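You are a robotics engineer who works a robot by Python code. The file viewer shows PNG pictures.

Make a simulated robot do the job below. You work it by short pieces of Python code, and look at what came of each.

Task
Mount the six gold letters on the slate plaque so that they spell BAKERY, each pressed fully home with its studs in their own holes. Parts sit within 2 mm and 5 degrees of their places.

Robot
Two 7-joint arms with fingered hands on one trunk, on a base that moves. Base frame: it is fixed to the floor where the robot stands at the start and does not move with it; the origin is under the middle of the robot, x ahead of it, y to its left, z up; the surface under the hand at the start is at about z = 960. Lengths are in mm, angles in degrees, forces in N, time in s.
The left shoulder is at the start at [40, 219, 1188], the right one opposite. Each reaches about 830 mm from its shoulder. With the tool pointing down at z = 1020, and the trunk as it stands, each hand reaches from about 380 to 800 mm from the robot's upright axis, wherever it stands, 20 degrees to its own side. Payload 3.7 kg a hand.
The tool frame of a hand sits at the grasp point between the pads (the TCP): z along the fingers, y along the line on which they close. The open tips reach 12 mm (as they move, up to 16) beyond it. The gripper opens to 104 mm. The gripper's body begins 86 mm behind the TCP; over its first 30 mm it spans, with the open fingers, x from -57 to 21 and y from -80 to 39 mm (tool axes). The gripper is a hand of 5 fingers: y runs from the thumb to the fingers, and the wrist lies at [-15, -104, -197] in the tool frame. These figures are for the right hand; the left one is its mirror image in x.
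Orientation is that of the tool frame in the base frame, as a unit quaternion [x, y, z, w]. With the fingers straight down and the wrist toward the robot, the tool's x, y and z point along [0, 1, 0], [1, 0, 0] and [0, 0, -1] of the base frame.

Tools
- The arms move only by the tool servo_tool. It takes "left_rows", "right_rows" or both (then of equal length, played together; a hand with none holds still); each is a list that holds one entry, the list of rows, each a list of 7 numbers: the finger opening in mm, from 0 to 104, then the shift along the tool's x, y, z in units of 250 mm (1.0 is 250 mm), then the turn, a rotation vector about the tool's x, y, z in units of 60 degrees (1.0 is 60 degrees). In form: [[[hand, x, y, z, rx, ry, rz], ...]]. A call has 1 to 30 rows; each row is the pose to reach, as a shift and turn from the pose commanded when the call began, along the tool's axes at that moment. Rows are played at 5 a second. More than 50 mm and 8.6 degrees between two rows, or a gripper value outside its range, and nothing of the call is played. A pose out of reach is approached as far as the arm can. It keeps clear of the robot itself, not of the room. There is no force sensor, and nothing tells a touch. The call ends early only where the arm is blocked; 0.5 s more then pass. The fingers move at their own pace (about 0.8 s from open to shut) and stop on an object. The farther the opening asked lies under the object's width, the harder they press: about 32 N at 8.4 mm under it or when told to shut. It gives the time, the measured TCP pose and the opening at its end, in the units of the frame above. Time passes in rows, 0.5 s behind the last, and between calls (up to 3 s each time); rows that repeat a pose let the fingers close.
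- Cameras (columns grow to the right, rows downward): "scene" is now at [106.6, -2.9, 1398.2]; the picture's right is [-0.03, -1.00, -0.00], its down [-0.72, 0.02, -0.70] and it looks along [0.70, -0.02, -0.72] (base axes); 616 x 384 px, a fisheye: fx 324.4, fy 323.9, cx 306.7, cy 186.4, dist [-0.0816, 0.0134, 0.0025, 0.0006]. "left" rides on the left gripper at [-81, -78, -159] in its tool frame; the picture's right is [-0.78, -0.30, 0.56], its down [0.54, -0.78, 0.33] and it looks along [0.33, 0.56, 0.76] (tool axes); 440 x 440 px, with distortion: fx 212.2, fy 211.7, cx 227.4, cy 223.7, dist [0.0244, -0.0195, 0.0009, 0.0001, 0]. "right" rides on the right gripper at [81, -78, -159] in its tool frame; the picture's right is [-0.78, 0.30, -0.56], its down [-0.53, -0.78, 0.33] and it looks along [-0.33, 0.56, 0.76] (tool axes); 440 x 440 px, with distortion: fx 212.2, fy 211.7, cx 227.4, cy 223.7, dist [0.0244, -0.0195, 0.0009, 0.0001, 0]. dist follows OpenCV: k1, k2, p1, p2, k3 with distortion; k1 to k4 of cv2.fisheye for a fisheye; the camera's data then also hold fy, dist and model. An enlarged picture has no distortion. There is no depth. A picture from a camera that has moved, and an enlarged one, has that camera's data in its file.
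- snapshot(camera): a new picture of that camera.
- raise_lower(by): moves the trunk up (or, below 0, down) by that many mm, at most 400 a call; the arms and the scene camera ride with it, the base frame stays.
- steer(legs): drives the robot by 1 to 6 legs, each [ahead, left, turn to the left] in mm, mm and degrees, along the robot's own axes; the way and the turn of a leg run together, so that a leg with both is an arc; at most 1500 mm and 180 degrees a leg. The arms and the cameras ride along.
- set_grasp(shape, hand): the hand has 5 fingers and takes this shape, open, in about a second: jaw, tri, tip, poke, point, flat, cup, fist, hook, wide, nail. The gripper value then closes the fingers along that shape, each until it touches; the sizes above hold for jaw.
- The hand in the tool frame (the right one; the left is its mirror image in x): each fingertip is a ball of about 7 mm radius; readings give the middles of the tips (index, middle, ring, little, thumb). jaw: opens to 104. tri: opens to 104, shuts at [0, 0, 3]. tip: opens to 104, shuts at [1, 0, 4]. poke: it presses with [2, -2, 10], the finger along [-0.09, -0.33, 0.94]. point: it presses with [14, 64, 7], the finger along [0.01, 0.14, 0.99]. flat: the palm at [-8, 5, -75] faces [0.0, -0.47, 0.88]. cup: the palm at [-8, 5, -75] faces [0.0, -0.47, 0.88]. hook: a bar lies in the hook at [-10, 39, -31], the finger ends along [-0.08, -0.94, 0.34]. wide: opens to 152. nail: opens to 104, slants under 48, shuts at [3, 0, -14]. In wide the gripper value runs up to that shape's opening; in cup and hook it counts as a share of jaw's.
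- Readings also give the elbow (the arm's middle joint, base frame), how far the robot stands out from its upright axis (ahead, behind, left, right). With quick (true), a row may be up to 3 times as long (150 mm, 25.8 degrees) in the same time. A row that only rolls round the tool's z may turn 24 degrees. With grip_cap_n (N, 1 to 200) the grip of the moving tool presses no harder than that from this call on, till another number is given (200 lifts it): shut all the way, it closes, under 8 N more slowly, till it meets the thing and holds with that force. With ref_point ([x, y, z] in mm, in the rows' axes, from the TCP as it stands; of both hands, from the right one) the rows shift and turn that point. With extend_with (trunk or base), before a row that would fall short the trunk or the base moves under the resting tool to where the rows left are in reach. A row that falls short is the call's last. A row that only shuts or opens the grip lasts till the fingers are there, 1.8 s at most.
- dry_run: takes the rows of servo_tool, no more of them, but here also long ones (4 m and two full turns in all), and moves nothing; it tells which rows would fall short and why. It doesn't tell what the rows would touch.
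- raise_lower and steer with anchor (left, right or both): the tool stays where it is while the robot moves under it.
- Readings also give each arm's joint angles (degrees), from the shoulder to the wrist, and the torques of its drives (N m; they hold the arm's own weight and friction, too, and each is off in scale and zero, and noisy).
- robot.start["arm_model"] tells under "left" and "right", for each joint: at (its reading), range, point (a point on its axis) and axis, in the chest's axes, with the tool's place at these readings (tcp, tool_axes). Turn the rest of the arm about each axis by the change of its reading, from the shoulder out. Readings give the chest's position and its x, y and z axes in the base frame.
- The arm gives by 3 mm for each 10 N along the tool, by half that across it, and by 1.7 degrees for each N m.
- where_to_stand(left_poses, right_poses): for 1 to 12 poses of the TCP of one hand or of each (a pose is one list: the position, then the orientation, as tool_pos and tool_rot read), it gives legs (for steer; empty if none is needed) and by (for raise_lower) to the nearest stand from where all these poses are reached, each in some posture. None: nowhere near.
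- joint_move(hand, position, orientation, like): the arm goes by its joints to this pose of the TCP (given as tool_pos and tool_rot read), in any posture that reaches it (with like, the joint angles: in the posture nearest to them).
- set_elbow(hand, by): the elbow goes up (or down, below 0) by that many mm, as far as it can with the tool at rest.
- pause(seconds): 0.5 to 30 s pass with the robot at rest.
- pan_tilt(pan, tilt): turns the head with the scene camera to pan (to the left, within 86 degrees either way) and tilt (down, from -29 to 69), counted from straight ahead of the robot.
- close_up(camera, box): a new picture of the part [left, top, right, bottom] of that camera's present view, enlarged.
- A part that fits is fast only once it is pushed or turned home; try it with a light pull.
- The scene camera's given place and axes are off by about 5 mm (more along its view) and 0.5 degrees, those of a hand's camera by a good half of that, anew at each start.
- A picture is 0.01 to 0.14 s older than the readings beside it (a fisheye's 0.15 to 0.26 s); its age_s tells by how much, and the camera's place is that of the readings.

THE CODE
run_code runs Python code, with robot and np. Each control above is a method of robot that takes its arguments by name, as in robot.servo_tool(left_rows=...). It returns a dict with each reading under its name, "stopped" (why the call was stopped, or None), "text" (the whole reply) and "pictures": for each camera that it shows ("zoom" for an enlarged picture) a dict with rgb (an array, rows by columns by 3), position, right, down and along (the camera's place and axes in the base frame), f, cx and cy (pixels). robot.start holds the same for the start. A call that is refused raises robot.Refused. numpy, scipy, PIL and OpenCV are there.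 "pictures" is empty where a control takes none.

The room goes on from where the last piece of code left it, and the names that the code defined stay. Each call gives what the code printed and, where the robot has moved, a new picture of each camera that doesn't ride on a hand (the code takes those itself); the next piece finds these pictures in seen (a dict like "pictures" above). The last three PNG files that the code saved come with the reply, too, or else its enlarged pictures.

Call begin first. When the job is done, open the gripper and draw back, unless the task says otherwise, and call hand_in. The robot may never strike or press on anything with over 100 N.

Request:
begin()

```text
The code runs in /workdir/runs/start0.
clock: 0.0
left_tool_pos: [514.9, 184.2, 1220.8]
left_tool_rot: [0.707, 0.708, -0.001, 0.0]
left_width: 103.6
left_shape: jaw
left_fingertips: [[-6.2, 58.1, 3.2], [10.1, 58.8, 4.1], [27.5, 60.0, 0.4], [43.4, 57.0, -19.2], [0.5, -58.6, 2.8]]
left_joint angles: [96.4, 36.6, -52.7, 96.7, 66.7, -109.0, 48.1]
left_joint torques: [10.96, -0.94, 4.5, -0.74, -0.56, 0.28, -0.02]
left_elbow: [300.9, 393.9, 1230.7]
right_tool_pos: [424.4, -205.4, 1277.5]
right_tool_rot: [0.708, 0.707, 0.0, 0.0]
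right_width: 103.5
right_shape: jaw
right_fingertips: [[6.1, 57.7, 3.0], [-10.9, 58.5, 3.3], [-27.4, 58.8, 0.2], [-43.0, 57.1, -18.9], [0.2, -58.5, 1.9]]
right_joint angles: [111.1, 45.4, -56.5, 105.9, -95.4, 114.0, -123.8]
right_joint torques: [11.96, -3.18, 5.32, -2.82, -0.58, -0.57, 0.07]
right_elbow: [254.9, -434.0, 1282.6]
trunk travel left (down, up): [-425.0, 46.0]
robot x, y, heading: [-1.7, -2.0, 0.1]
stands out: [592.0, 326.0, 474.0, 511.0]
chest position: [2.9, -0.6, 1188.0]
chest axes: [[1.0, 0.0, -0.0024], [0.0, 1.0, 0.0002], [0.0024, -0.0002, 1.0]]
head pan, tilt: [-1.8, 45.6]
at 0 s; pictures: scene
```

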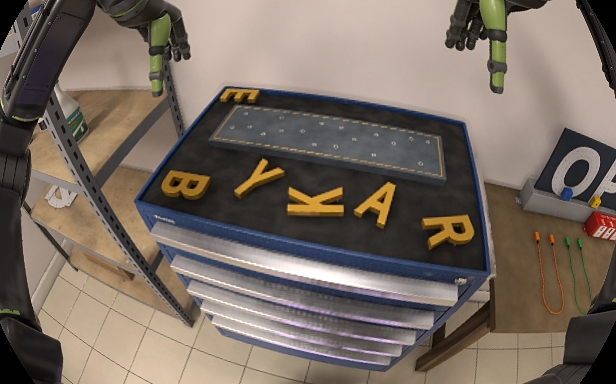

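```python
import cv2, json
from PIL import Image
print(robot.start.keys())
print(robot.start['arm_model'])
r=robot.close_up(camera='scene', box=[130,70,490,290])
z=r['pictures']['zoom']; print({k:v for k,v in z.items() if k!='rgb'}, z['rgb'].shape)
Image.fromarray(z['rgb']).save('z0.png')
for c in ['left','right']:
    r=robot.snapshot(camera=c); p=r['pictures'][c]; print({k:v for k,v in p.items() if k!='rgb'}); Image.fromarray(p['rgb']).resize((880,880)).save(c+'.png')
```

```text
dict_keys(['stopped', 'text', 'clock', 'left_tool_pos', 'left_tool_rot', 'left_width', 'left_shape', 'left_fingertips', 'left_joint angles', 'left_joint torques', 'left_elbow', 'right_tool_pos', 'right_tool_rot', 'right_width', 'right_shape', 'right_fingertips', 'right_joint angles', 'right_joint torques', 'right_elbow', 'trunk travel left (down, up)', 'robot x, y, heading', 'stands out', 'chest position', 'chest axes', 'head pan, tilt', 'pictures', 'arm_model'])
{'left': {'at': [96.39, 36.58, -52.67, 96.73, 66.72, -109.0, 48.11], 'range': [[-66.0, 170.0], [-23.0, 147.0], [-147.0, 147.0], [2.0, 144.0], [-164.0, 164.0], [-115.0, 115.0], [-172.0, 172.0]], 'point': [[37.1, 150.8, 0.7], [37.1, 219.4, 0.6], [113.1, 276.1, 9.3], [298.3, 395.6, 42.7], [343.7, 340.0, 106.1], [404.5, 199.9, 233.8], [437.8, 199.8, 190.0]], 'axis': [[0.0, -1.0, 0.0002], [-0.1136, 0.0002, 0.9935], [-0.7979, -0.5959, -0.0912], [0.4494, -0.4871, -0.7488], [-0.3056, 0.7039, -0.6412], [-0.5935, -0.6674, -0.4498], [-0.6045, 0.0007, 0.7966]], 'slides': [False, False, False, False, False, False, False], 'tcp': [509.6, 184.7, 36.9], 'tool_axes': [[0.0007, 1.0, -0.0004], [1.0, -0.0007, 0.0033], [0.0033, -0.0004, -1.0]]}, 'right': {'at': [111.11, 45.39, -56.49, 105.94, -95.39, 114.01, -123.84], 'range': [[-66.0, 170.0], [-23.0, 147.0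], [-147.0, 147.0], [2.0, 144.0], [-164.0, 164.0], [-115.0, 115.0], [-172.0, 172.0]], 'point': [[37.1, -150.4, 0.7], [37.1, -218.9, 0.7], [99.4, -286.7, 24.9], [251.8, -433.0, 96.1], [281.3, -372.4, 164.2], [313.1, -221.4, 289.9], [346.4, -221.4, 246.1]], 'axis': [[0.0, -1.0, 0.0002], [0.3624, -0.0002, -0.932], [0.6545, -0.7119, 0.2546], [-0.6685, -0.3876, 0.6347], [0.1598, 0.7586, 0.6316], [-0.6603, 0.5578, -0.5028], [0.6053, -0.001, -0.796]], 'slides': [False, False, False, False, False, False, False], 'tcp': [418.5, -206.6, 93.1], 'tool_axes': [[0.0015, 1.0, -0.0001], [1.0, -0.0015, 0.0043], [0.0043, -0.0001, -1.0]]}}
{'position': array([ 106.6,   -2.9, 1398.2]), 'right': array([-3.170e-02, -9.995e-01, -1.000e-04]), 'down': array([-0.7153,  0.0227, -0.6984]), 'along': array([ 0.6981, -0.022 , -0.7157]), 'f': 449.1, 'cx': 300.2, 'cy': 320.3, 'age_s': 0.225} (616, 616, 3)
{'position': array([ 439. ,  103.7, 1379.5]), 'right': array([-0.2973, -0.7772, -0.5545]), 'down': array([-0.778 ,  0.5339, -0.3312]), 'along': array([ 0.5535,  0.333 , -0.7634]), 'f': 212.2, 'cx': 227.4, 'cy': 223.7, 'fy': 211.7, 'dist': array([ 0.0244, -0.0195,  0.0009,  0.0001,  0.    ]), 'model': 'radial', 'age_s': 0.107}
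{'position': array([ 347.3, -126.7, 1438.1]), 'right': array([ 0.295 , -0.777 ,  0.5561]), 'down': array([-0.7781, -0.5331, -0.3321]), 'along': array([ 0.5545, -0.3348, -0.7619]), 'f': 212.2, 'cx': 227.4, 'cy': 223.7, 'fy': 211.7, 'dist': array([ 0.0244, -0.0195,  0.0009,  0.0001,  0.    ]), 'model': 'radial', 'age_s': 0.124}
at 0 s; pictures: z0.png, left.png, right.png
```

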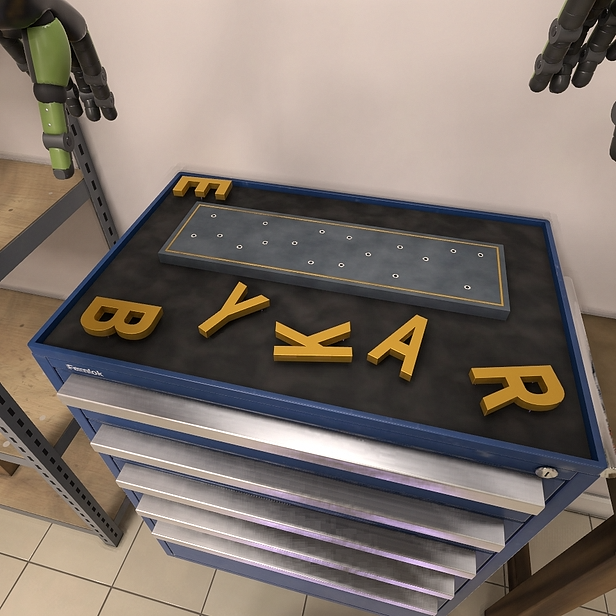

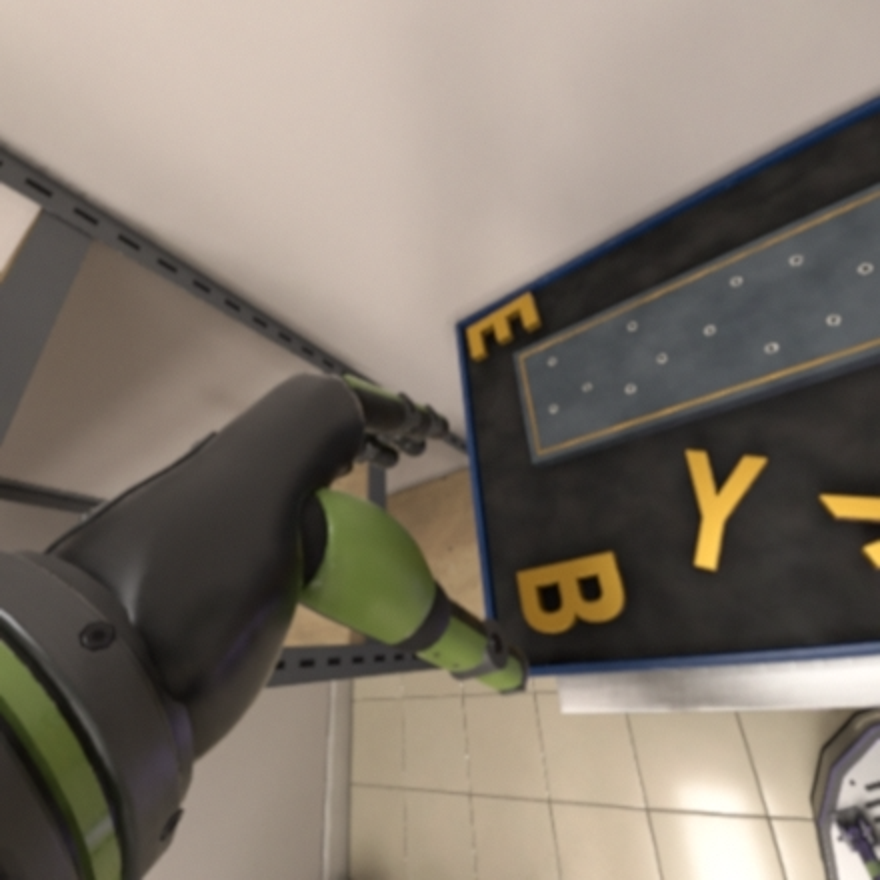

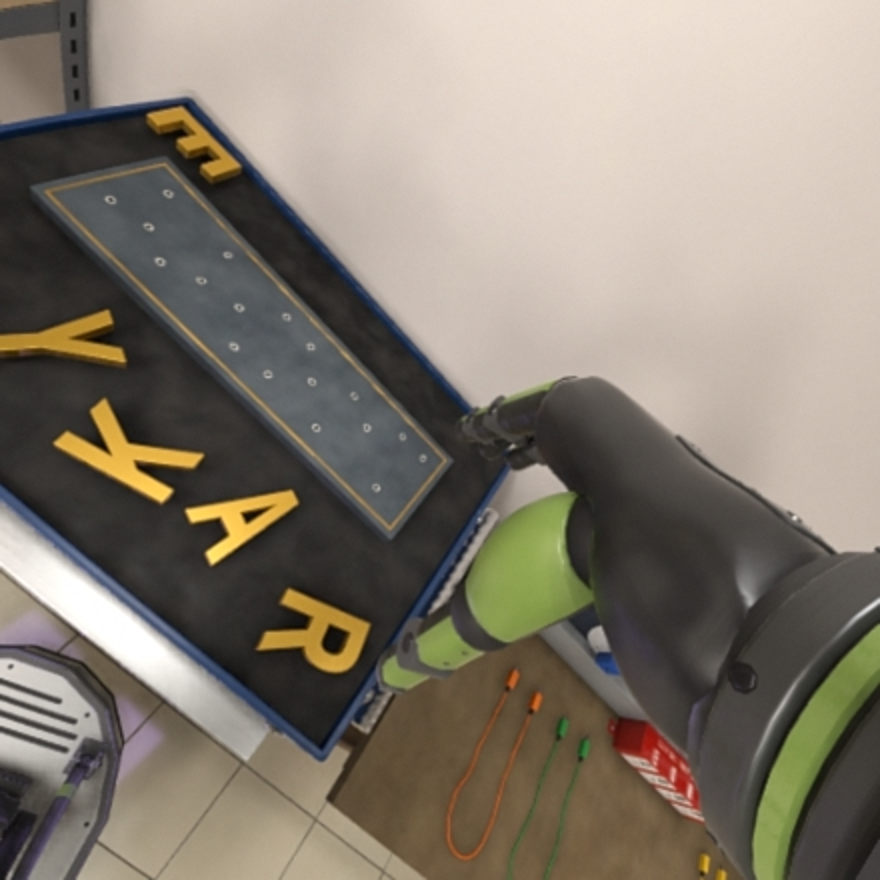

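```python
import pickle
from scipy.spatial.transform import Rotation as Rot
PICS={}
def zoom(cam,box,name,save=True):
    r=robot.close_up(camera=cam, box=[int(b) for b in box]); z=r['pictures']['zoom']; PICS[name]=z
    if save: Image.fromarray(z['rgb']).save(name+'.png')
    return z
def snap(cam,name,scale=2,save=True):
    r=robot.snapshot(camera=cam); z=r['pictures'][cam]; PICS[name]=z
    im=Image.fromarray(z['rgb'])
    if save: im.resize((im.width*scale,im.height*scale),Image.LANCZOS).save(name+'.png')
    return z
zoom('scene',[205,80,325,180],'s1')
zoom('scene',[330,100,460,200],'s2')
zoom('scene',[155,145,295,225],'s3')
for k in ['s1','s2','s3']: print({a:b for a,b in PICS[k].items() if a!='rgb'},PICS[k]['rgb'].shape)
```

```text
{'position': array([ 106.6,   -2.9, 1398.2]), 'right': array([-3.170e-02, -9.995e-01, -1.000e-04]), 'down': array([-0.7153,  0.0227, -0.6984]), 'along': array([ 0.6981, -0.022 , -0.7157]), 'f': 1530.2, 'cx': 525.6, 'cy': 598.4, 'age_s': 0.225} (616, 616, 3)
{'position': array([ 106.6,   -2.9, 1398.2]), 'right': array([-3.170e-02, -9.995e-01, -1.000e-04]), 'down': array([-0.7153,  0.0227, -0.6984]), 'along': array([ 0.6981, -0.022 , -0.7157]), 'f': 1313.1, 'cx': -94.6, 'cy': 477.7, 'age_s': 0.225} (616, 616, 3)
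{'position': array([ 106.6,   -2.9, 1398.2]), 'right': array([-3.170e-02, -9.995e-01, -1.000e-04]), 'down': array([-0.7153,  0.0227, -0.6984]), 'along': array([ 0.6981, -0.022 , -0.7157]), 'f': 1274.3, 'cx': 662.0, 'cy': 314.1, 'age_s': 0.225} (616, 616, 3)
at 0 s; pictures: s1.png, s2.png, s3.png
```

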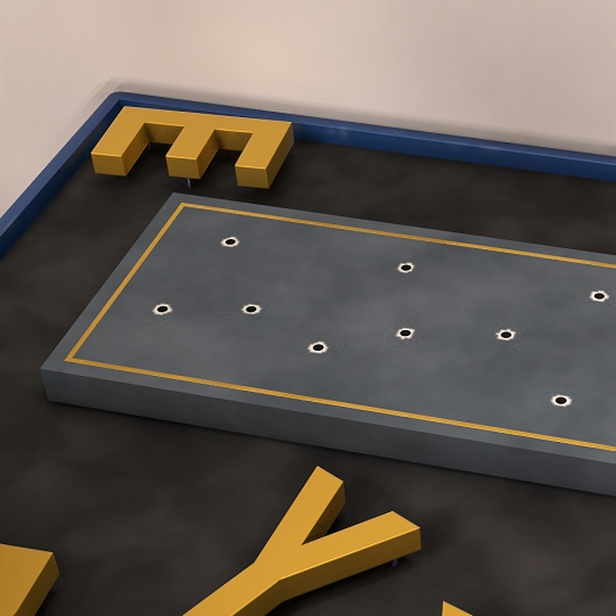

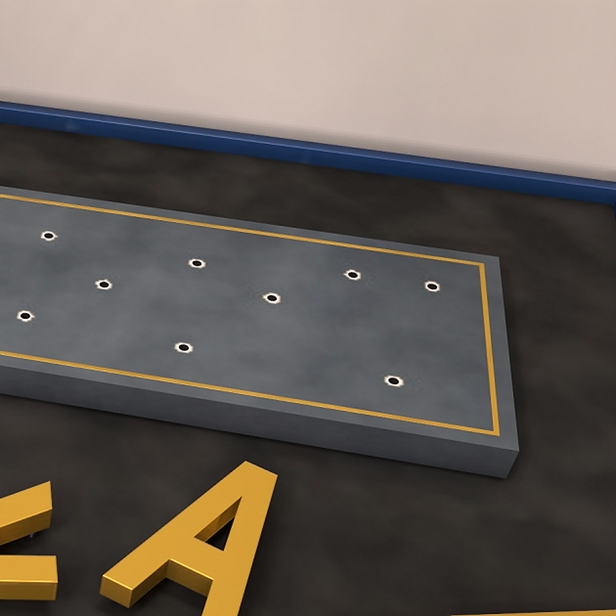

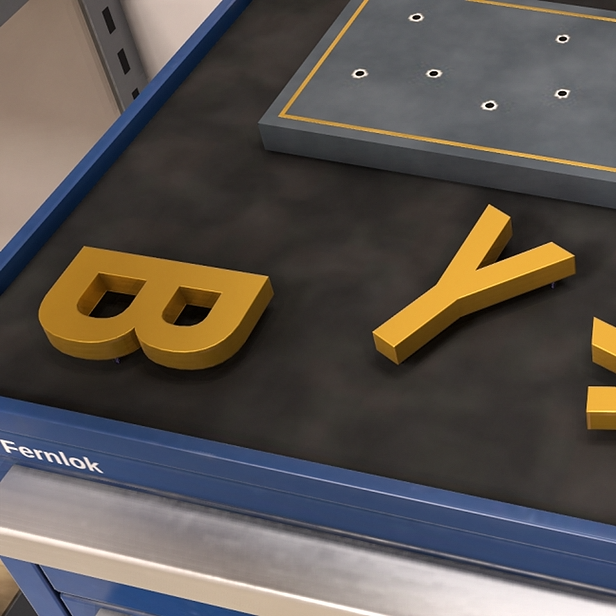

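```python
def camR(p):
    M=np.array([p['right'],p['down'],p['along']],float)
    U,_,Vt=np.linalg.svd(M); return U@Vt   # rows: cam axes in base
def project(p,X):
    X=np.atleast_2d(X).astype(float); Y=(X-np.array(p['position']))@camR(p).T
    if 'dist' not in p:
        return np.c_[p['f']*Y[:,0]/Y[:,2]+p['cx'],p['f']*Y[:,1]/Y[:,2]+p['cy']]
    K=np.array([[p['f'],0,p['cx']],[0,p['fy'],p['cy']],[0,0,1.]])
    if p['model']=='radial':
        return cv2.projectPoints(Y.reshape(-1,1,3),np.zeros(3),np.zeros(3),K,np.array(p['dist']))[0].reshape(-1,2)
    return cv2.fisheye.projectPoints(Y.reshape(-1,1,3),np.zeros(3),np.zeros(3),K,np.array(p['dist']))[0].reshape(-1,2)
def rays(p,uv):
    uv=np.atleast_2d(uv).astype(float)
    if 'dist' not in p: n=np.c_[(uv[:,0]-p['cx'])/p['f'],(uv[:,1]-p['cy'])/p['f']]
    else:
        K=np.array([[p['f'],0,p['cx']],[0,p['fy'],p['cy']],[0,0,1.]])
        fn=cv2.undistortPoints if p['model']=='radial' else cv2.fisheye.undistortPoints
        n=fn(uv.reshape(-1,1,2),K,np.array(p['dist'])).reshape(-1,2)
    d=np.c_[n,np.ones(len(n))]@camR(p); return d/np.linalg.norm(d,axis=1)[:,None]
def onplane(p,uv,z):
    d=rays(p,uv); o=np.array(p['position']); return o+d*((z-o[2])/d[:,2])[:,None]
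def triang(obs):
    A=np.zeros((3,3));b=np.zeros(3)
    for p,uv in obs:
        d=rays(p,uv)[0];M=np.eye(3)-np.outer(d,d);A+=M;b+=M@np.array(p['position'])
    X=np.linalg.solve(A,b); return X,[float(np.linalg.norm(np.cross(X-p['position'],rays(p,uv)[0]))) for p,uv in obs]
def ortho(p,z,x0,x1,y0,y1,s):
    # image: up=+x, left=+y
    H=int((x1-x0)*s);W=int((y1-y0)*s)
    cc,rr=np.meshgrid(np.arange(W),np.arange(H))
    X=np.c_[x1-rr.ravel()/s,y1-cc.ravel()/s,np.full(H*W,z)]
    uv=project(p,X).astype(np.float32)
    return cv2.remap(p['rgb'],uv[:,0].reshape(H,W),uv[:,1].reshape(H,W),cv2.INTER_CUBIC)
z0=zoom('scene',[130,70,490,290],'z0',False); L=snap('left','L0',save=False);Rr=snap('right','R0',save=False)
print(triang([(z0,(213,215.5)),(L,(552/2,361/2)),(Rr,(168/2,193/2))]))
print(triang([(z0,(467,287)),(Rr,(376/2,488/2))]))
print(triang([(z0,(311,262)),(L,(771/2,348/2)),(Rr,(234/2,346/2))]))
print('Y corner',triang([(z0,(240,282)),(L,(686/2,450/2)),(Rr,(108/2,310/2))]))
print('cab corner',triang([(z0,(179,172)),(L,(457/2,323/2)),(Rr,(190/2,97/2))]))
o=ortho(z0,980,330,780,-330,330,2); Image.fromarray(o).save('o.png')
```

```text
(array([747.38013369, 121.61941757, 986.82648886]), [4.337573795381692, 4.360774664593336, 4.480642000716207])
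(array([ 559.96726347, -246.31055004,  990.66640952]), [1.091153319683317, 1.0911533196833993])
(array([626.30451072, -33.27275467, 982.43087335]), [4.1905151286476725, 3.979499219970125, 3.2631370903504235])
Y corner (array([582.88218657,  68.15643811, 984.51816794]), [3.8777932180791463, 4.050791489798611, 3.614959957265487])
cab corner (array([907.15721507, 202.33536841, 981.03997769]), [4.790953008614836, 4.897237430892606, 4.614823794589204])
at 0 s; pictures: o.png
```

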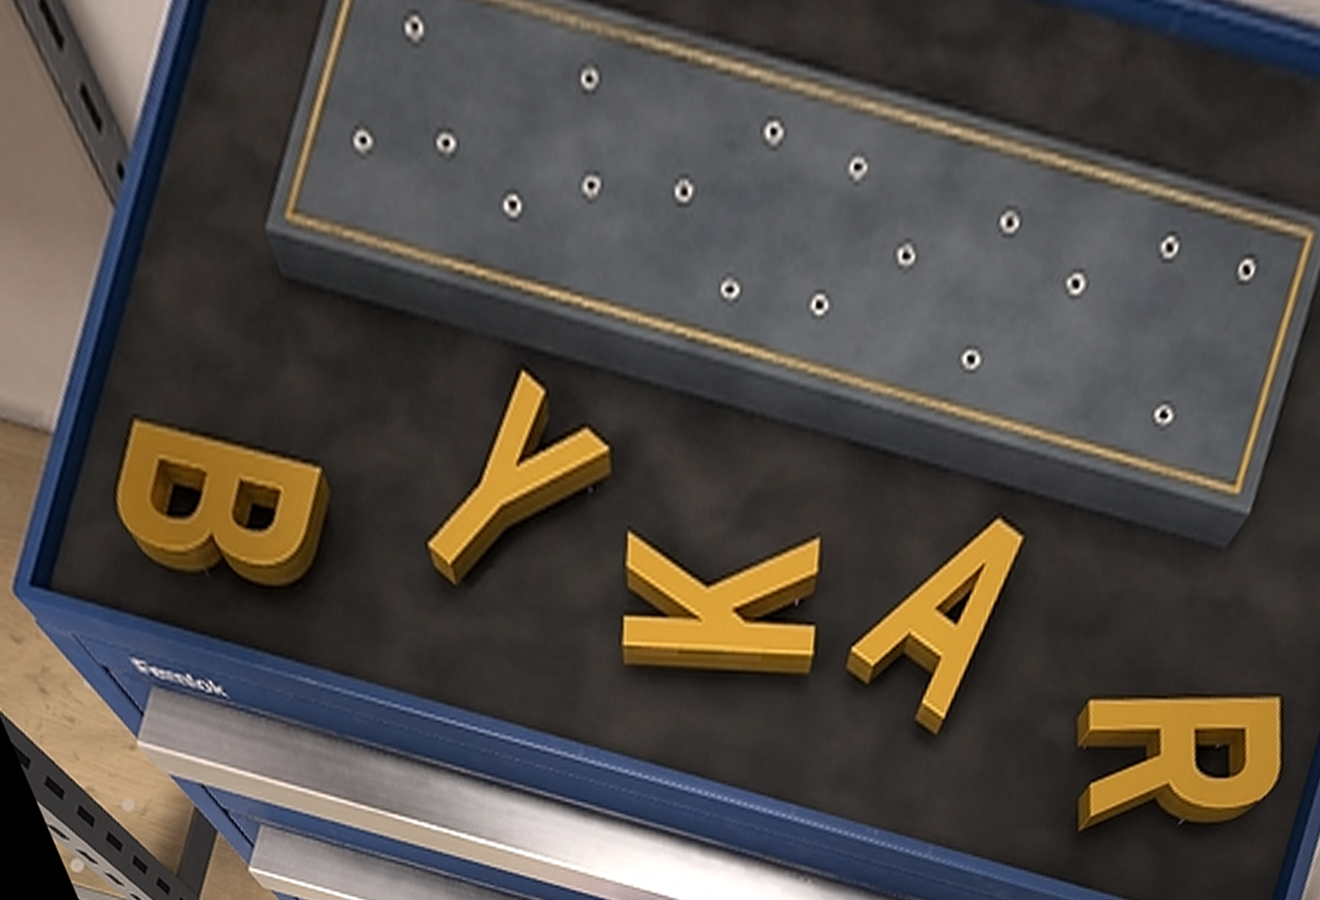

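```python
def grid(o,x0,x1,y0,y1,s,step=50):
    o=o.copy()
    for x in range(int(np.ceil(x0/step))*step,int(x1)+1,step):
        r=int((x1-x)*s); cv2.line(o,(0,r),(o.shape[1],r),(0,255,0),1); cv2.putText(o,str(x),(2,r-2),0,0.45,(0,255,255),1)
    for y in range(int(np.ceil(y0/step))*step,int(y1)+1,step):
        c=int((y1-y)*s); cv2.line(o,(c,0),(c,o.shape[0]),(0,255,0),1); cv2.putText(o,str(y),(c+2,12),0,0.45,(0,255,255),1)
    return o
b=(280,950,-420,380,1.6)
Image.fromarray(grid(ortho(z0,985,*b),*b)).save('o.png')
zoom('scene',[280,170,400,240],'s4');zoom('scene',[400,190,500,290],'s5')
```

```text
at 0 s; pictures: o.png, s4.png, s5.png
```

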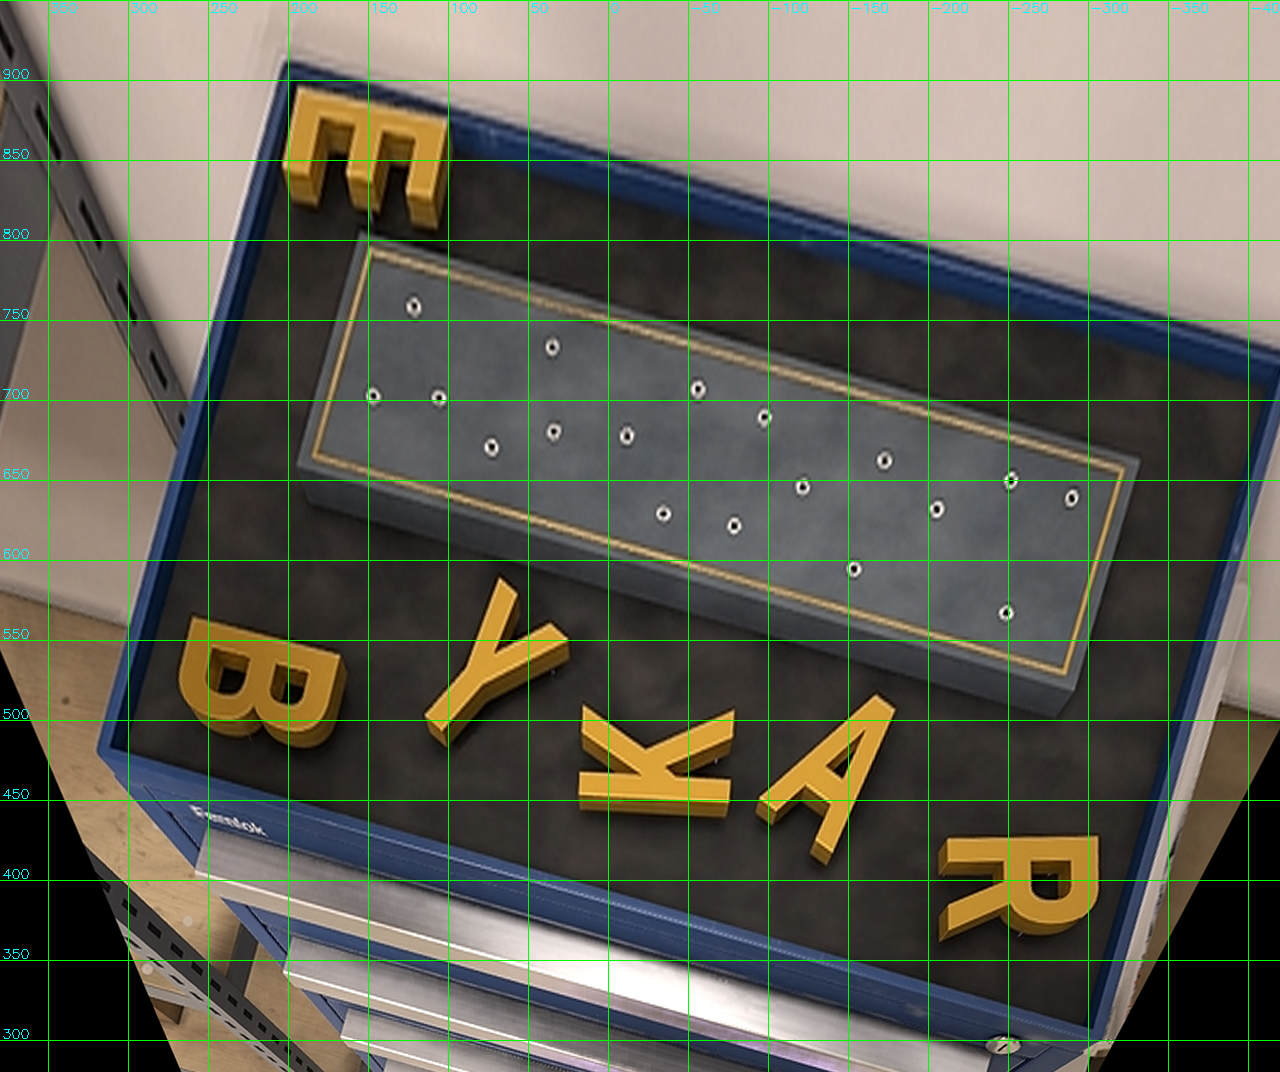

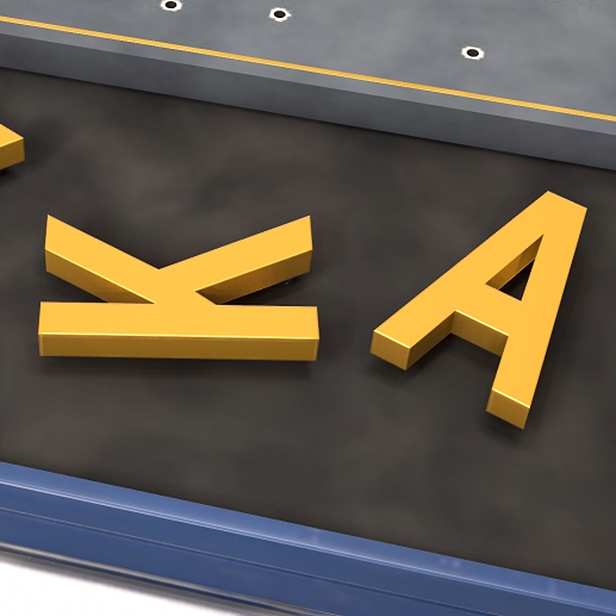

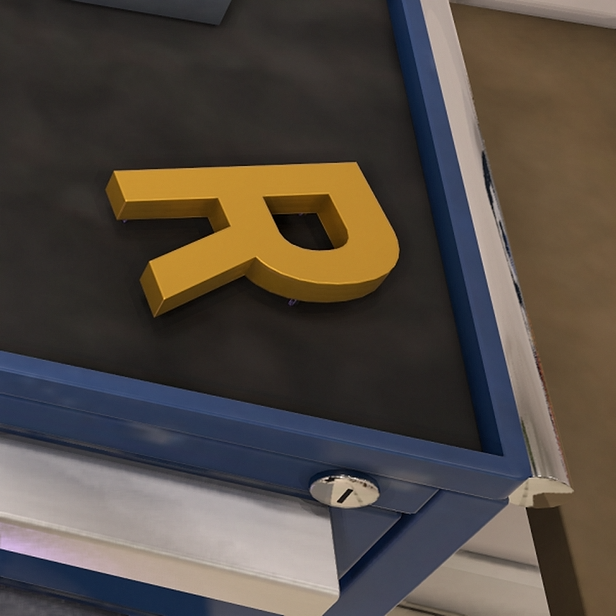

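```python
r=robot.pan_tilt(pan=45,tilt=25); print(r['text'][-300:]); snap('scene','lookL')
r=robot.pan_tilt(pan=0,tilt=69); snap('scene','lookD')
r=robot.pan_tilt(pan=-45,tilt=30); snap('scene','lookR')
r=robot.pan_tilt(pan=0,tilt=42)
```

```text
t_elbow: [254.9, -434.0, 1282.6]
trunk travel left (down, up): [-425.0, 46.0]
robot x, y, heading: [-1.7, -2.0, 0.1]
stands out: [592.0, 326.0, 474.0, 511.0]
chest position: [2.8, -0.6, 1188.0]
chest axes: [[1.0, 0.0, -0.0024], [0.0, 1.0, 0.0002], [0.0024, -0.0002, 1.0]]
head pan, tilt: [44.9, 25.0]
at 6 s; pictures: scene, lookL.png, lookD.png, lookR.png
```

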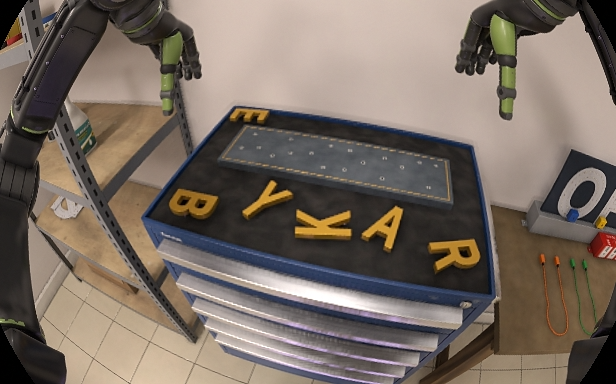

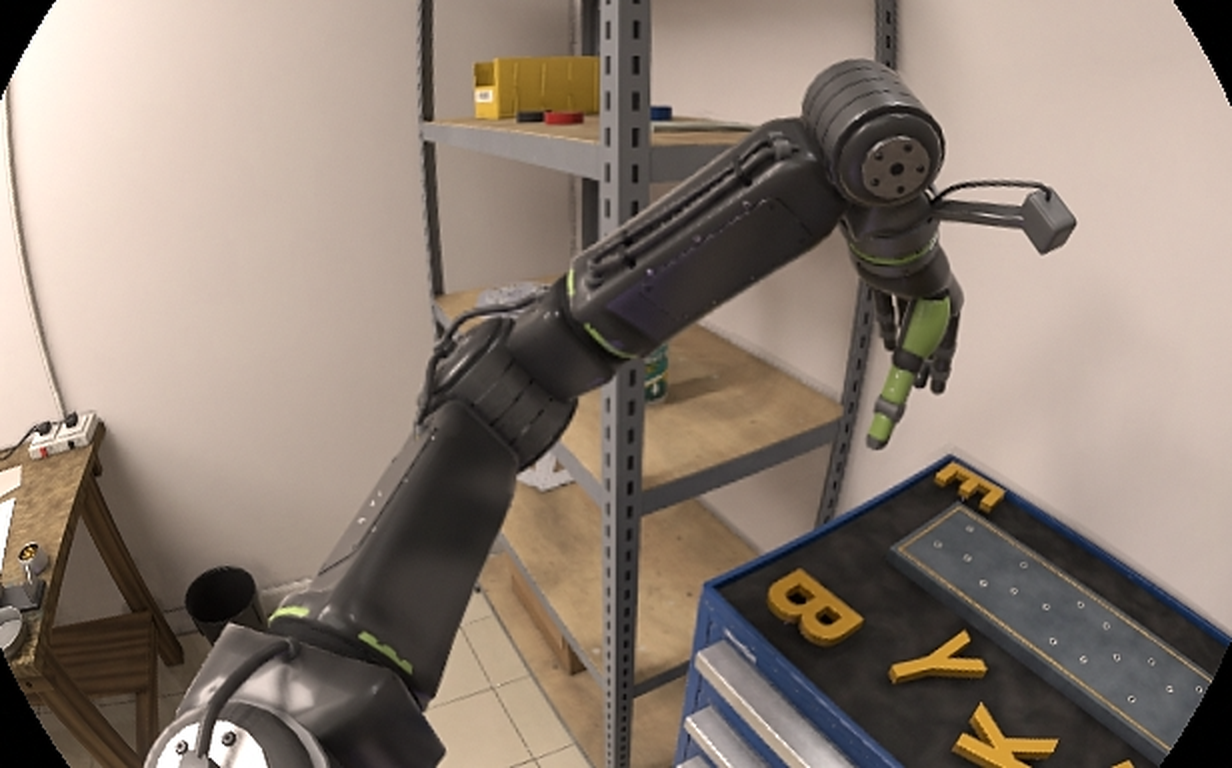

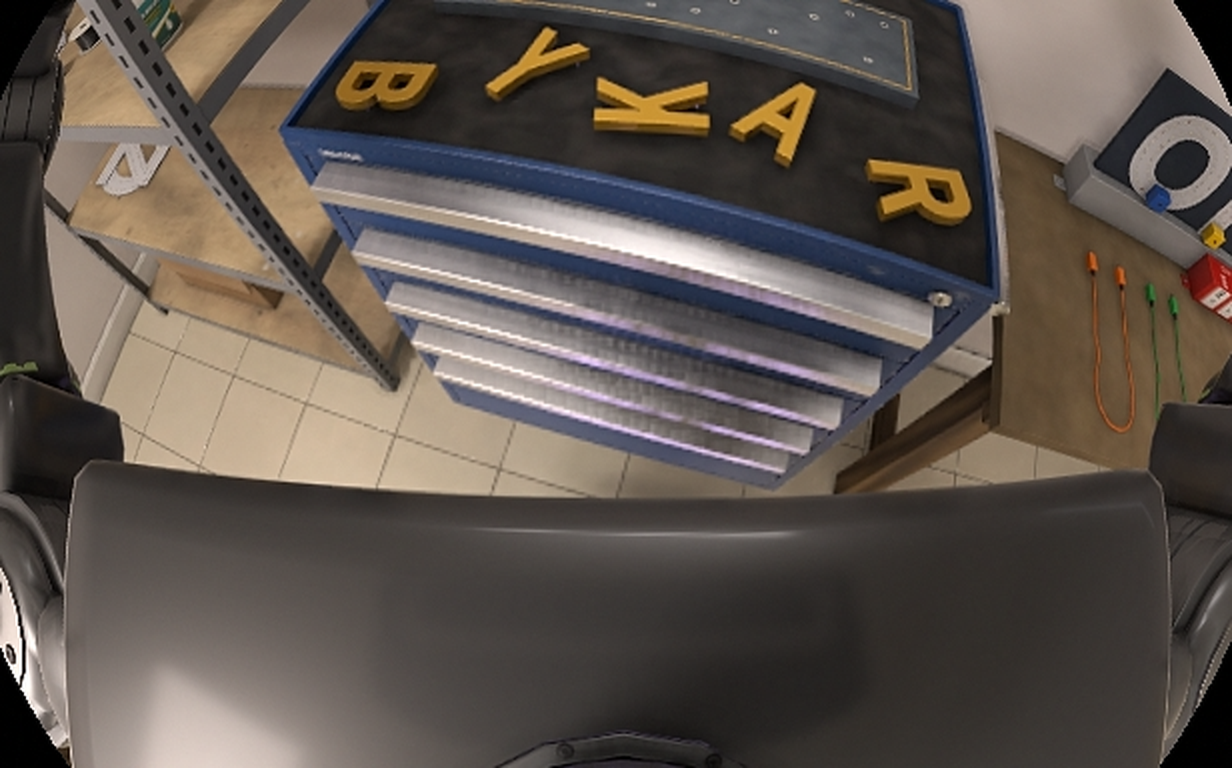

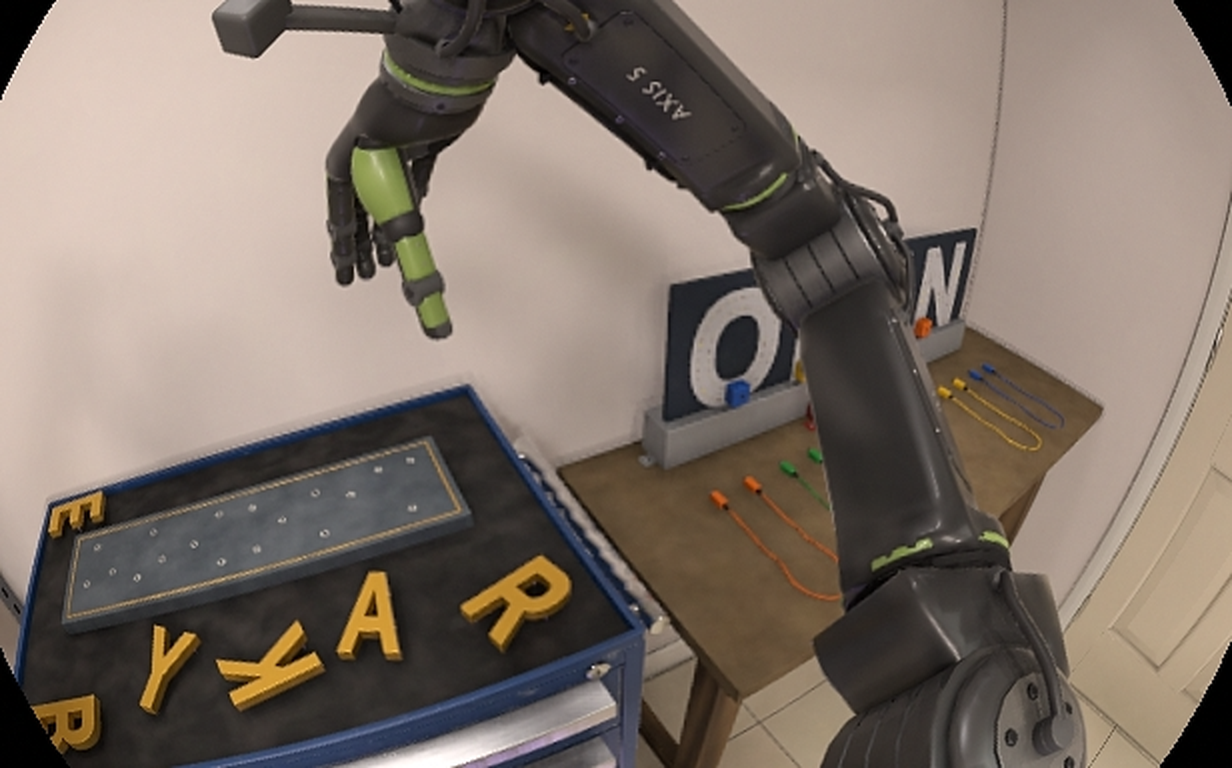

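```python
TH=np.radians(-15.9); CU=np.array([np.cos(TH),np.sin(TH),0]); CV=np.array([-np.sin(TH),np.cos(TH),0])
RC=np.c_[CU,CV,[0,0,1]]
def uv(X): return np.asarray(X)@RC
def xy(U): return np.asarray(U,float)@RC.T
np.set_printoptions(precision=2,suppress=True,linewidth=170)
P=PICS['lookD']
for n,px in [('post',(392,388)),('cabL',(458,403)),('cabR',(775,488))]:
    X=onplane(P,np.array(px)/2,0)[0]; print(n,X,uv(X))
X=onplane(PICS['lookL'],np.array((950,455))/2,980)[0];print(uv(X))
# base front from right cam
for px in [(122,750),(80,670),(20,646),(90,850)]:
    for h in (150,250,350):
        X=onplane(PICS['R0'],np.array(px)/2,h)[0]; print(px,h,X,uv(X))
AM=robot.start['arm_model']
def fk(side,q,chest=(np.array([2.9,-0.6,1188.0]),np.eye(3))):
    m=AM[side]; R=np.eye(3); t=np.zeros(3); pts=[]
    for i in range(7):
        a=np.array(m['axis'][i]);a=a/np.linalg.norm(a);p=np.array(m['point'][i])
        pts.append(R@p+t)
        Ri=Rot.from_rotvec(a*np.radians(q[i]-m['at'][i])).as_matrix()
        t=t+R@(p-Ri@p); R=R@Ri
    tcp=R@np.array(m['tcp'])+t; Rt=R@np.array(m['tool_axes']).T
    c,Rc=chest
    return Rc@tcp+c,Rc@Rt,np.array(pts)@Rc.T+c
print(fk('left',AM['left']['at']))
```

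```text
post [572.55 522.62   0.  ] [407.47 659.48   0.  ]
cabL [537.23 354.62   0.  ] [419.53 488.23   0.  ]
cabR [ 339.61 -355.05    0.  ] [ 423.88 -248.43    0.  ]
[818.85 452.87 980.  ]
(122, 750) 150 [ 141.35 -222.74  150.  ] [ 196.96 -175.5   150.  ]
(122, 750) 250 [ 157.34 -215.29  250.  ] [ 210.3  -163.94  250.  ]
(122, 750) 350 [ 173.33 -207.83  350.  ] [ 223.63 -152.39  350.  ]
(80, 670) 150 [246.8  -63.64 150.  ] [254.79   6.41 150.  ]
(80, 670) 250 [254.6  -68.54 250.  ] [263.63   3.83 250.  ]
(80, 670) 350 [262.4  -73.43 350.  ] [272.48   1.26 350.  ]
(20, 646) 150 [250.52  56.78 150.  ] [225.38 123.24 150.  ]
(20, 646) 250 [258.03  42.53 250.  ] [236.51 111.6  250.  ]
(20, 646) 350 [265.55  28.29 350.  ] [247.64  99.95 350.  ]
(90, 850) 150 [ -23.41 -267.25  150.  ] [  50.7  -263.44  150.  ]
(90, 850) 250 [   5.37 -256.34  250.  ] [  75.39 -245.06  250.  ]
(90, 850) 350 [  34.15 -245.43  350.  ] [ 100.08 -226.68  350.  ]
(array([ 512.5,  184.1, 1224.9]), array([[ 0.,  1.,  0.],
       [ 1., -0., -0.],
       [-0.,  0., -1.]]), array([[  40. ,  150.2, 1188.7],
       [  40. ,  218.8, 1188.6],
       [ 116. ,  275.5, 1197.3],
       [ 301.2,  395. , 1230.7],
       [ 346.6,  339.4, 1294.1],
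       [ 407.4,  199.3, 1421.8],
       [ 440.7,  199.2, 1378. ]]))
at 6 s; pictures: none, as the robot has not moved
```

```python
from scipy.optimize import least_squares
def toolR(psi,pitch=0,roll=0):
    # psi: direction of tool y from cabinet u axis (deg, ccw). pitch>0: fingers point forward (wrist back)
    R0=np.array([[0,1,0],[1,0,0],[0,0,-1.]])
    return Rot.from_euler('z',TH+np.radians(psi)).as_matrix()@Rot.from_euler('y',-np.radians(pitch)).as_matrix()@Rot.from_euler('x',np.radians(roll)).as_matrix()@R0
def ik(side,p,R,chest,seeds=None,n=6,margin=3):
    m=AM[side]; lo=np.array(m['range'])[:,0]+margin; hi=np.array(m['range'])[:,1]-margin
    def f(q):
        t,Rt,_=fk(side,q,chest); return np.r_[t-p,200*Rot.from_matrix(Rt@R.T).as_rotvec()]
    rng=np.random.default_rng(0); out=[]
    seeds=seeds or [np.clip(m['at'],lo+1,hi-1)]+[lo+(hi-lo)*rng.random(7) for _ in range(n-1)]
    for s in seeds:
        r=least_squares(f,np.clip(s,lo+.1,hi-.1),bounds=(lo,hi),max_nfev=40)
        out.append((np.linalg.norm(r.fun),r.x))
    return out
def chestat(u,v,dz=0,h=0): return (xy([u+4,v,1188+dz]),Rot.from_euler('z',TH+np.radians(h)).as_matrix())
import time;t0=time.time()
ch=chestat(30,130,0)
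for side,name,u,v in [('left','pickB',430,355),('left','placeB',650,310),('left','placeE',650,85),('right','placeE',650,85),('right','pickK',465,100),('left','pickK',465,100),('right','pickR',450,-135),('right','placeR',650,10),('right','placeK',650,160),('left','placeK',650,160)]:
    s=''
    for psi in range(-120,121,30):
        e,q=ik(side,xy([u,v,985]),toolR(psi),ch,n=1)[0]; s+=' %d:%s'%(psi,'ok' if e<1 else '%.0f'%e)
    print(side,name,s)
print(time.time()-t0)
```

```text
left pickB  -120:3 -90:ok -60:ok -30:17 0:ok 30:2 60:ok 90:ok 120:17
left placeB  -120:23 -90:ok -60:ok -30:ok 0:2 30:2 60:ok 90:ok 120:15
left placeE  -120:39 -90:20 -60:12 -30:4 0:7 30:16 60:13 90:48 120:74
right placeE  -120:44 -90:12 -60:14 -30:ok 0:6 30:18 60:52 90:60 120:84
right pickK  -120:4 -90:4 -60:1 -30:6 0:1 30:9 60:18 90:57 120:75
left pickK  -120:2 -90:ok -60:ok -30:12 0:7 30:ok 60:ok 90:ok 120:21
right pickR  -120:2 -90:2 -60:4 -30:3 0:12 30:4 60:60 90:131 120:196
right placeR  -120:25 -90:12 -60:ok -30:6 0:3 30:7 60:64 90:124 120:84
right placeK  -120:68 -90:41 -60:6 -30:13 0:7 30:15 60:44 90:99 120:78
left placeK  -120:28 -90:20 -60:ok -30:5 0:ok 30:ok 60:ok 90:17 120:48
8.079435348510742
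at 6 s; pictures: none, as the robot has not moved
```

```python
def _rv(a,th):
    K=np.array([[0,-a[2],a[1]],[a[2],0,-a[0]],[-a[1],a[0],0]])
    return np.eye(3)+np.sin(th)[:,None,None]*K+(1-np.cos(th))[:,None,None]*(K@K)
def fkN(side,Q):
    m=AM[side];N=len(Q);R=np.tile(np.eye(3),(N,1,1));t=np.zeros((N,3));P=[];A=[]
    for i in range(7):
        a=np.array(m['axis'][i]);a=a/np.linalg.norm(a);p=np.array(m['point'][i])
        P.append(R@p+t);A.append(R@a)
        Ri=_rv(a,np.radians(Q[:,i]-m['at'][i]))
        t=t+np.einsum('nij,nj->ni',R,p-Ri@p);R=R@Ri
    Ta=np.array(m['tool_axes']).T;U,_,Vt=np.linalg.svd(Ta)
    return R@np.array(m['tcp'])+t,R@(U@Vt),np.stack(P,1),np.stack(A,1)
def ikN(side,p,R,chest,N=60,margin=3,seed=None):
    c,Rc=chest;p=Rc.T@(p-c);R=Rc.T@R
    rg=np.array(AM[side]['range']);lo=rg[:,0]+margin;hi=rg[:,1]-margin
    Q=lo+(hi-lo)*np.random.default_rng(1).random((N,7))
    if seed is not None: Q=np.array(seed)+np.random.default_rng(1).normal(0,1,(N,7))*np.linspace(0,30,N)[:,None]
    for it in range(70):
        t,Rt,P,A=fkN(side,Q)
        e=np.c_[p-t,200*Rot.from_matrix(R@Rt.transpose(0,2,1)).as_rotvec()]
        J=np.concatenate([np.cross(A,t[:,None]-P),200*A],2).transpose(0,2,1)
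        for k in range(2):
            dq=np.einsum('nji,nj->ni',J,np.linalg.solve(J@J.transpose(0,2,1)+100*np.eye(6),e[...,None])[...,0])
            blk=((Q<=lo+1e-6)&(dq<0))|((Q>=hi-1e-6)&(dq>0)); J=J*(~blk)[:,None,:]
        dq=np.degrees(dq);dq*=np.minimum(1,20/(np.abs(dq).max(1)+1e-9))[:,None];Q=np.clip(Q+dq,lo,hi)
    return np.linalg.norm(e,axis=1),Q,P[:,3]@Rc.T+c
t0=time.time()
ch=chestat(30,130,0)
for side,name,u,v in [('left','pickB',430,355),('left','placeB',650,310),('left','placeA',650,235),('left','placeK',650,160),('right','placeK',650,160),('left','placeE',650,85),('right','placeE',650,85),('right','placeR',650,10),('right','placeY',650,-65),('right','pickK',465,100),('left','pickK',465,100),('right','pickR',450,-135),('left','pickR',450,-135)]:
    s=''
    for psi in range(-120,121,30):
        e,Q,El=ikN(side,xy([u,v,985]),toolR(psi),ch,N=30); ok=e<1
        s+=' %d:%s'%(psi,'j7=%.0f'%np.median(Q[ok,6]) if ok.any() else '--%.0f'%e.min())
    print(side,name,s)
print(time.time()-t0)
```

```text
left pickB  -120:j7=63 -90:j7=47 -60:j7=34 -30:j7=36 0:j7=73 30:j7=102 60:j7=141 90:j7=166 120:j7=4
left placeB  -120:--28 -90:j7=69 -60:j7=19 -30:j7=5 0:j7=45 30:j7=71 60:j7=102 90:j7=122 120:--17
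left placeA  -120:--27 -90:j7=73 -60:j7=-30 -30:j7=18 0:j7=53 30:j7=79 60:j7=108 90:j7=120 120:--31
left placeK  -120:--32 -90:j7=81 -60:j7=-22 -30:j7=25 0:j7=57 30:j7=84 60:j7=106 90:--17 120:--48
right placeK  -120:--69 -90:--42 -60:--6 -30:j7=84 0:j7=55 30:j7=27 60:j7=-19 90:j7=10 120:--42
left placeE  -120:--45 -90:--2 -60:j7=58 -30:j7=27 0:j7=55 30:j7=84 60:--13 90:--49 120:--75
right placeE  -120:--51 -90:--12 -60:j7=107 -30:j7=84 0:j7=58 30:j7=24 60:j7=-23 90:j7=79 120:--31
right placeR  -120:--30 -90:j7=121 -60:j7=107 -30:j7=79 0:j7=52 30:j7=15 60:j7=24 90:j7=71 120:--26
right placeY  -120:--17 -90:j7=121 -60:j7=101 -30:j7=70 0:j7=43 30:j7=4 60:j7=17 90:j7=68 120:--28
right pickK  -120:j7=8 -90:j7=169 -60:j7=149 -30:j7=122 0:j7=83 30:j7=53 60:j7=16 90:j7=-28 120:j7=-58
left pickK  -120:j7=-57 -90:j7=39 -60:j7=25 -30:j7=48 0:j7=86 30:j7=124 60:j7=149 90:j7=168 120:j7=3
right pickR  -120:j7=-4 -90:j7=158 -60:j7=129 -30:j7=96 0:j7=60 30:j7=20 60:j7=36 90:j7=67 120:j7=56
left pickR  -120:--21 -90:j7=-17 -60:j7=23 -30:j7=64 0:--57 30:--96 60:--103 90:--121 120:--126
5.583350419998169
at 6 s; pictures: none, as the robot has not moved
```

```python
def azint(o1,o2):
    (p1,u1),(p2,u2)=o1,o2
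    d1=rays(p1,u1)[0][:2];d2=rays(p2,u2)[0][:2];a=np.array(p1['position'])[:2];b=np.array(p2['position'])[:2]
    s=np.linalg.solve(np.c_[d1,-d2],b-a);return np.r_[a+s[0]*d1,0]
for u1 in [(602,100),(650,100)]:
  for u2 in [(300,650),(300,682)]:
    print(uv(azint((PICS['lookL'],np.array(u1)/2),(PICS['L0'],np.array(u2)/2))))
print('rear post',uv(azint((PICS['lookL'],np.array((886,30))/2),(PICS['L0'],np.array((100,222))/2))))
```

```text
[418.16 741.08   0.  ]
[382.2  673.97   0.  ]
[413.09 632.56   0.  ]
[384.42 587.3    0.  ]
rear post [807.5 644.6   0. ]
at 6 s; pictures: none, as the robot has not moved
```

```python
ST=dict(robot.start); WID={'left':104.,'right':104.}
def upd(r):
    for k,v in r.items():
        if k not in('pictures',): ST[k]=v
    if r.get('stopped'): print('STOPPED:',r['stopped'])
    return r
def pose(side,s=None):
    s=s or ST
    return np.array(s[side+'_tool_pos'],float),Rot.from_quat(s[side+'_tool_rot']).as_matrix()
def chest(): return np.array(ST['chest position'],float),np.array(ST['chest axes'],float).T
def psi_of(R):
    y=uv(R[:,1]);return np.degrees(np.arctan2(y[1],y[0]))
def show(*sides):
    for s in sides or ('left','right'):
        p,R=pose(s);print(s,'uvz',uv(p),'psi %.2f'%psi_of(R),'zdir',np.round(uv(R[:,2])*100,1),'w',ST[s+'_width'],'q',np.round(ST[s+'_joint angles']),'elb',np.round(uv(ST[s+'_elbow'])))
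def mkrows(side,p,R,w,mm=30,deg=6,n=None,base=None):
    p0,R0=base or pose(side); d=R0.T@(np.asarray(p,float)-p0); rv=Rot.from_matrix(R0.T@R).as_rotvec()
    n=n or max(1,int(np.ceil(max(np.linalg.norm(d)/mm,np.degrees(np.linalg.norm(rv))/deg))))
    return [[float(w)]+list(d*k/n/250)+list(np.degrees(rv)*k/n/60) for k in range(1,n+1)]
def move(side,p=None,R=None,w=None,mm=30,deg=6,hold=1,**kw):
    p0,R0=pose(side); p=p0 if p is None else np.asarray(p,float); R=R0 if R is None else R
    if w is not None: WID[side]=float(w)
    while True:
        rows=mkrows(side,p,R,WID[side],mm,deg); last=len(rows)+hold<=30
        rows=rows+[rows[-1]]*hold if last else rows[:25]
        r=upd(robot.servo_tool(**{side+'_rows':[rows]},**kw))
        if last or r['stopped']: return r
def rel(side,duv=(0,0,0),dpsi=0,**kw):
    p,R=pose(side); return move(side,p+xy(duv),Rot.from_euler('z',dpsi,degrees=True).as_matrix()@R,**kw)
def dry(side,p,R):
    r=robot.dry_run(**{side+'_rows':[mkrows(side,p,R,WID[side],60,10)[:30]]}); return r['text']
def jm(side,p,R,like=None):
    kw={} if like is None else dict(like=[float(a) for a in like])
    return upd(robot.joint_move(hand=side,position=[float(a) for a in p],orientation=[float(a) for a in Rot.from_matrix(R).as_quat()],**kw))
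def zoom(cam,box,name,save=True):
    r=robot.close_up(camera=cam, box=[float(b) for b in box]); z=r['pictures']['zoom']; z['cam']=cam; z['st']={k:v for k,v in ST.items() if k not in('text','arm_model')}; PICS[name]=z
    if save: Image.fromarray(z['rgb']).save(name+'.png')
    return z
def snap(cam,name,scale=2,save=True):
    r=robot.snapshot(camera=cam); z=r['pictures'][cam]; z['cam']=cam; z['st']={k:v for k,v in ST.items() if k not in('text','arm_model')}; PICS[name]=z
    im=Image.fromarray(z['rgb'])
    if save: im.resize((im.width*scale,im.height*scale),Image.LANCZOS).save(name+'.png')
    return z
upd(robot.pause(seconds=0.5)); show()
print(repr(ST['left_tool_pos']),repr(ST['left_tool_rot']))
t=xy([10,90,0])
r=upd(robot.steer(legs=[[0,60,0],[0,0,-16.0]])); print(r['text']); show()
```

```text
left uvz [ 445.08  318.1  1220.7 ] psi 15.98 zdir [  -0.1   -0.2 -100. ] w 103.6 q [  96.   36.  -53.   97.   67. -109.   48.] elb [ 181.  461. 1231.]
right uvz [ 464.27  -81.42 1277.4 ] psi 15.82 zdir [  -0.3   -0.1 -100. ] w 103.5 q [ 111.   45.  -56.  106.  -95.  114. -124.] elb [ 364. -348. 1283.]
[515.2, 184.0, 1220.7] [0.707, 0.708, -0.001, 0.0]
clock: 8.8
left_tool_pos: [545.5, 97.6, 1220.8]
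left_tool_rot: [0.799, 0.602, -0.001, -0.001]
left_width: 103.6
left_shape: jaw
left_fingertips: [[-6.2, 58.1, 3.2], [10.1, 58.8, 4.1], [27.5, 60.0, 0.4], [43.4, 57.0, -19.2], [0.5, -58.6, 2.8]]
left_joint angles: [96.4, 36.5, -52.7, 96.7, 66.7, -109.0, 48.1]
left_joint torques: [10.46, -0.66, 4.52, -0.48, -0.52, 0.33, -0.04]
left_elbow: [399.8, 358.6, 1229.5]
right_tool_pos: [350.2, -254.6, 1278.4]
right_tool_rot: [0.798, 0.602, -0.001, 0.0]
right_width: 103.5
right_shape: jaw
right_fingertips: [[6.1, 57.7, 3.0], [-10.9, 58.5, 3.3], [-27.4, 58.8, 0.2], [-43.0, 57.1, -18.9], [0.2, -58.5, 1.9]]
right_joint angles: [111.1, 45.4, -56.5, 105.9, -95.3, 114.0, -123.8]
right_joint torques: [12.51, -3.47, 5.41, -2.57, -0.58, -0.46, 0.06]
right_elbow: [128.0, -424.5, 1282.4]
trunk travel left (down, up): [-425.0, 46.0]
robot x, y, heading: [0.3, 58.4, -15.9]
stands out: [591.0, 326.0, 474.0, 510.0]
chest position: [2.8, 60.3, 1187.9]
chest axes: [[0.9619, -0.2735, -0.0023], [0.2735, 0.9619, -0.0003], [0.0023, -0.0003, 1.0]]
head pan, tilt: [0.1, 42.1]
left uvz [ 497.89  243.31 1220.8 ] psi -0.11 zdir [  -0.3   -0.  -100. ] w 103.6 q [  96.   36.  -53.   97.   67. -109.   48.] elb [ 286.  454. 1230.]
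right uvz [ 406.55 -148.92 1278.4 ] psi -0.04 zdir [  -0.1   -0.2 -100. ] w 103.5 q [ 111.   45.  -56.  106.  -95.  114. -124.] elb [ 239. -373. 1282.]
at 9 s; pictures: scene
```

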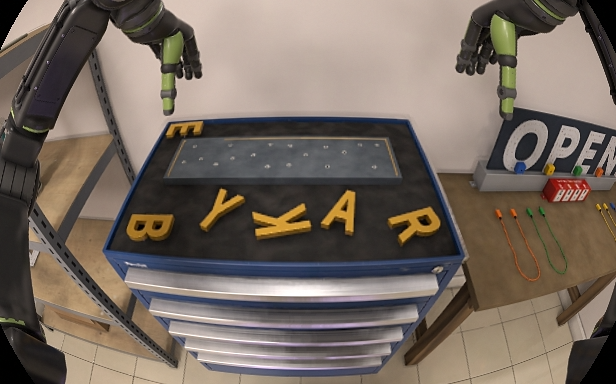

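```python
r=upd(robot.steer(legs=[[40,50,0]])); show(); print(ST['robot x, y, heading'],uv(ST['chest position']))
snap('left','L1');snap('right','R1')
```

```text
left uvz [ 541.72  293.85 1219.1 ] psi -0.04 zdir [  -0.6   -0.1 -100. ] w 103.6 q [  96.   36.  -53.   97.   67. -109.   48.] elb [ 323.  500. 1230.]
right uvz [ 451.29  -96.46 1276.9 ] psi 0.05 zdir [  -0.2   -0.3 -100. ] w 103.7 q [ 111.   45.  -56.  106.  -95.  114. -124.] elb [ 279. -325. 1284.]
[51.6, 95.8, -16.1] [  27.87  109.11 1188.2 ]
at 10 s; pictures: scene, L1.png, R1.png
```

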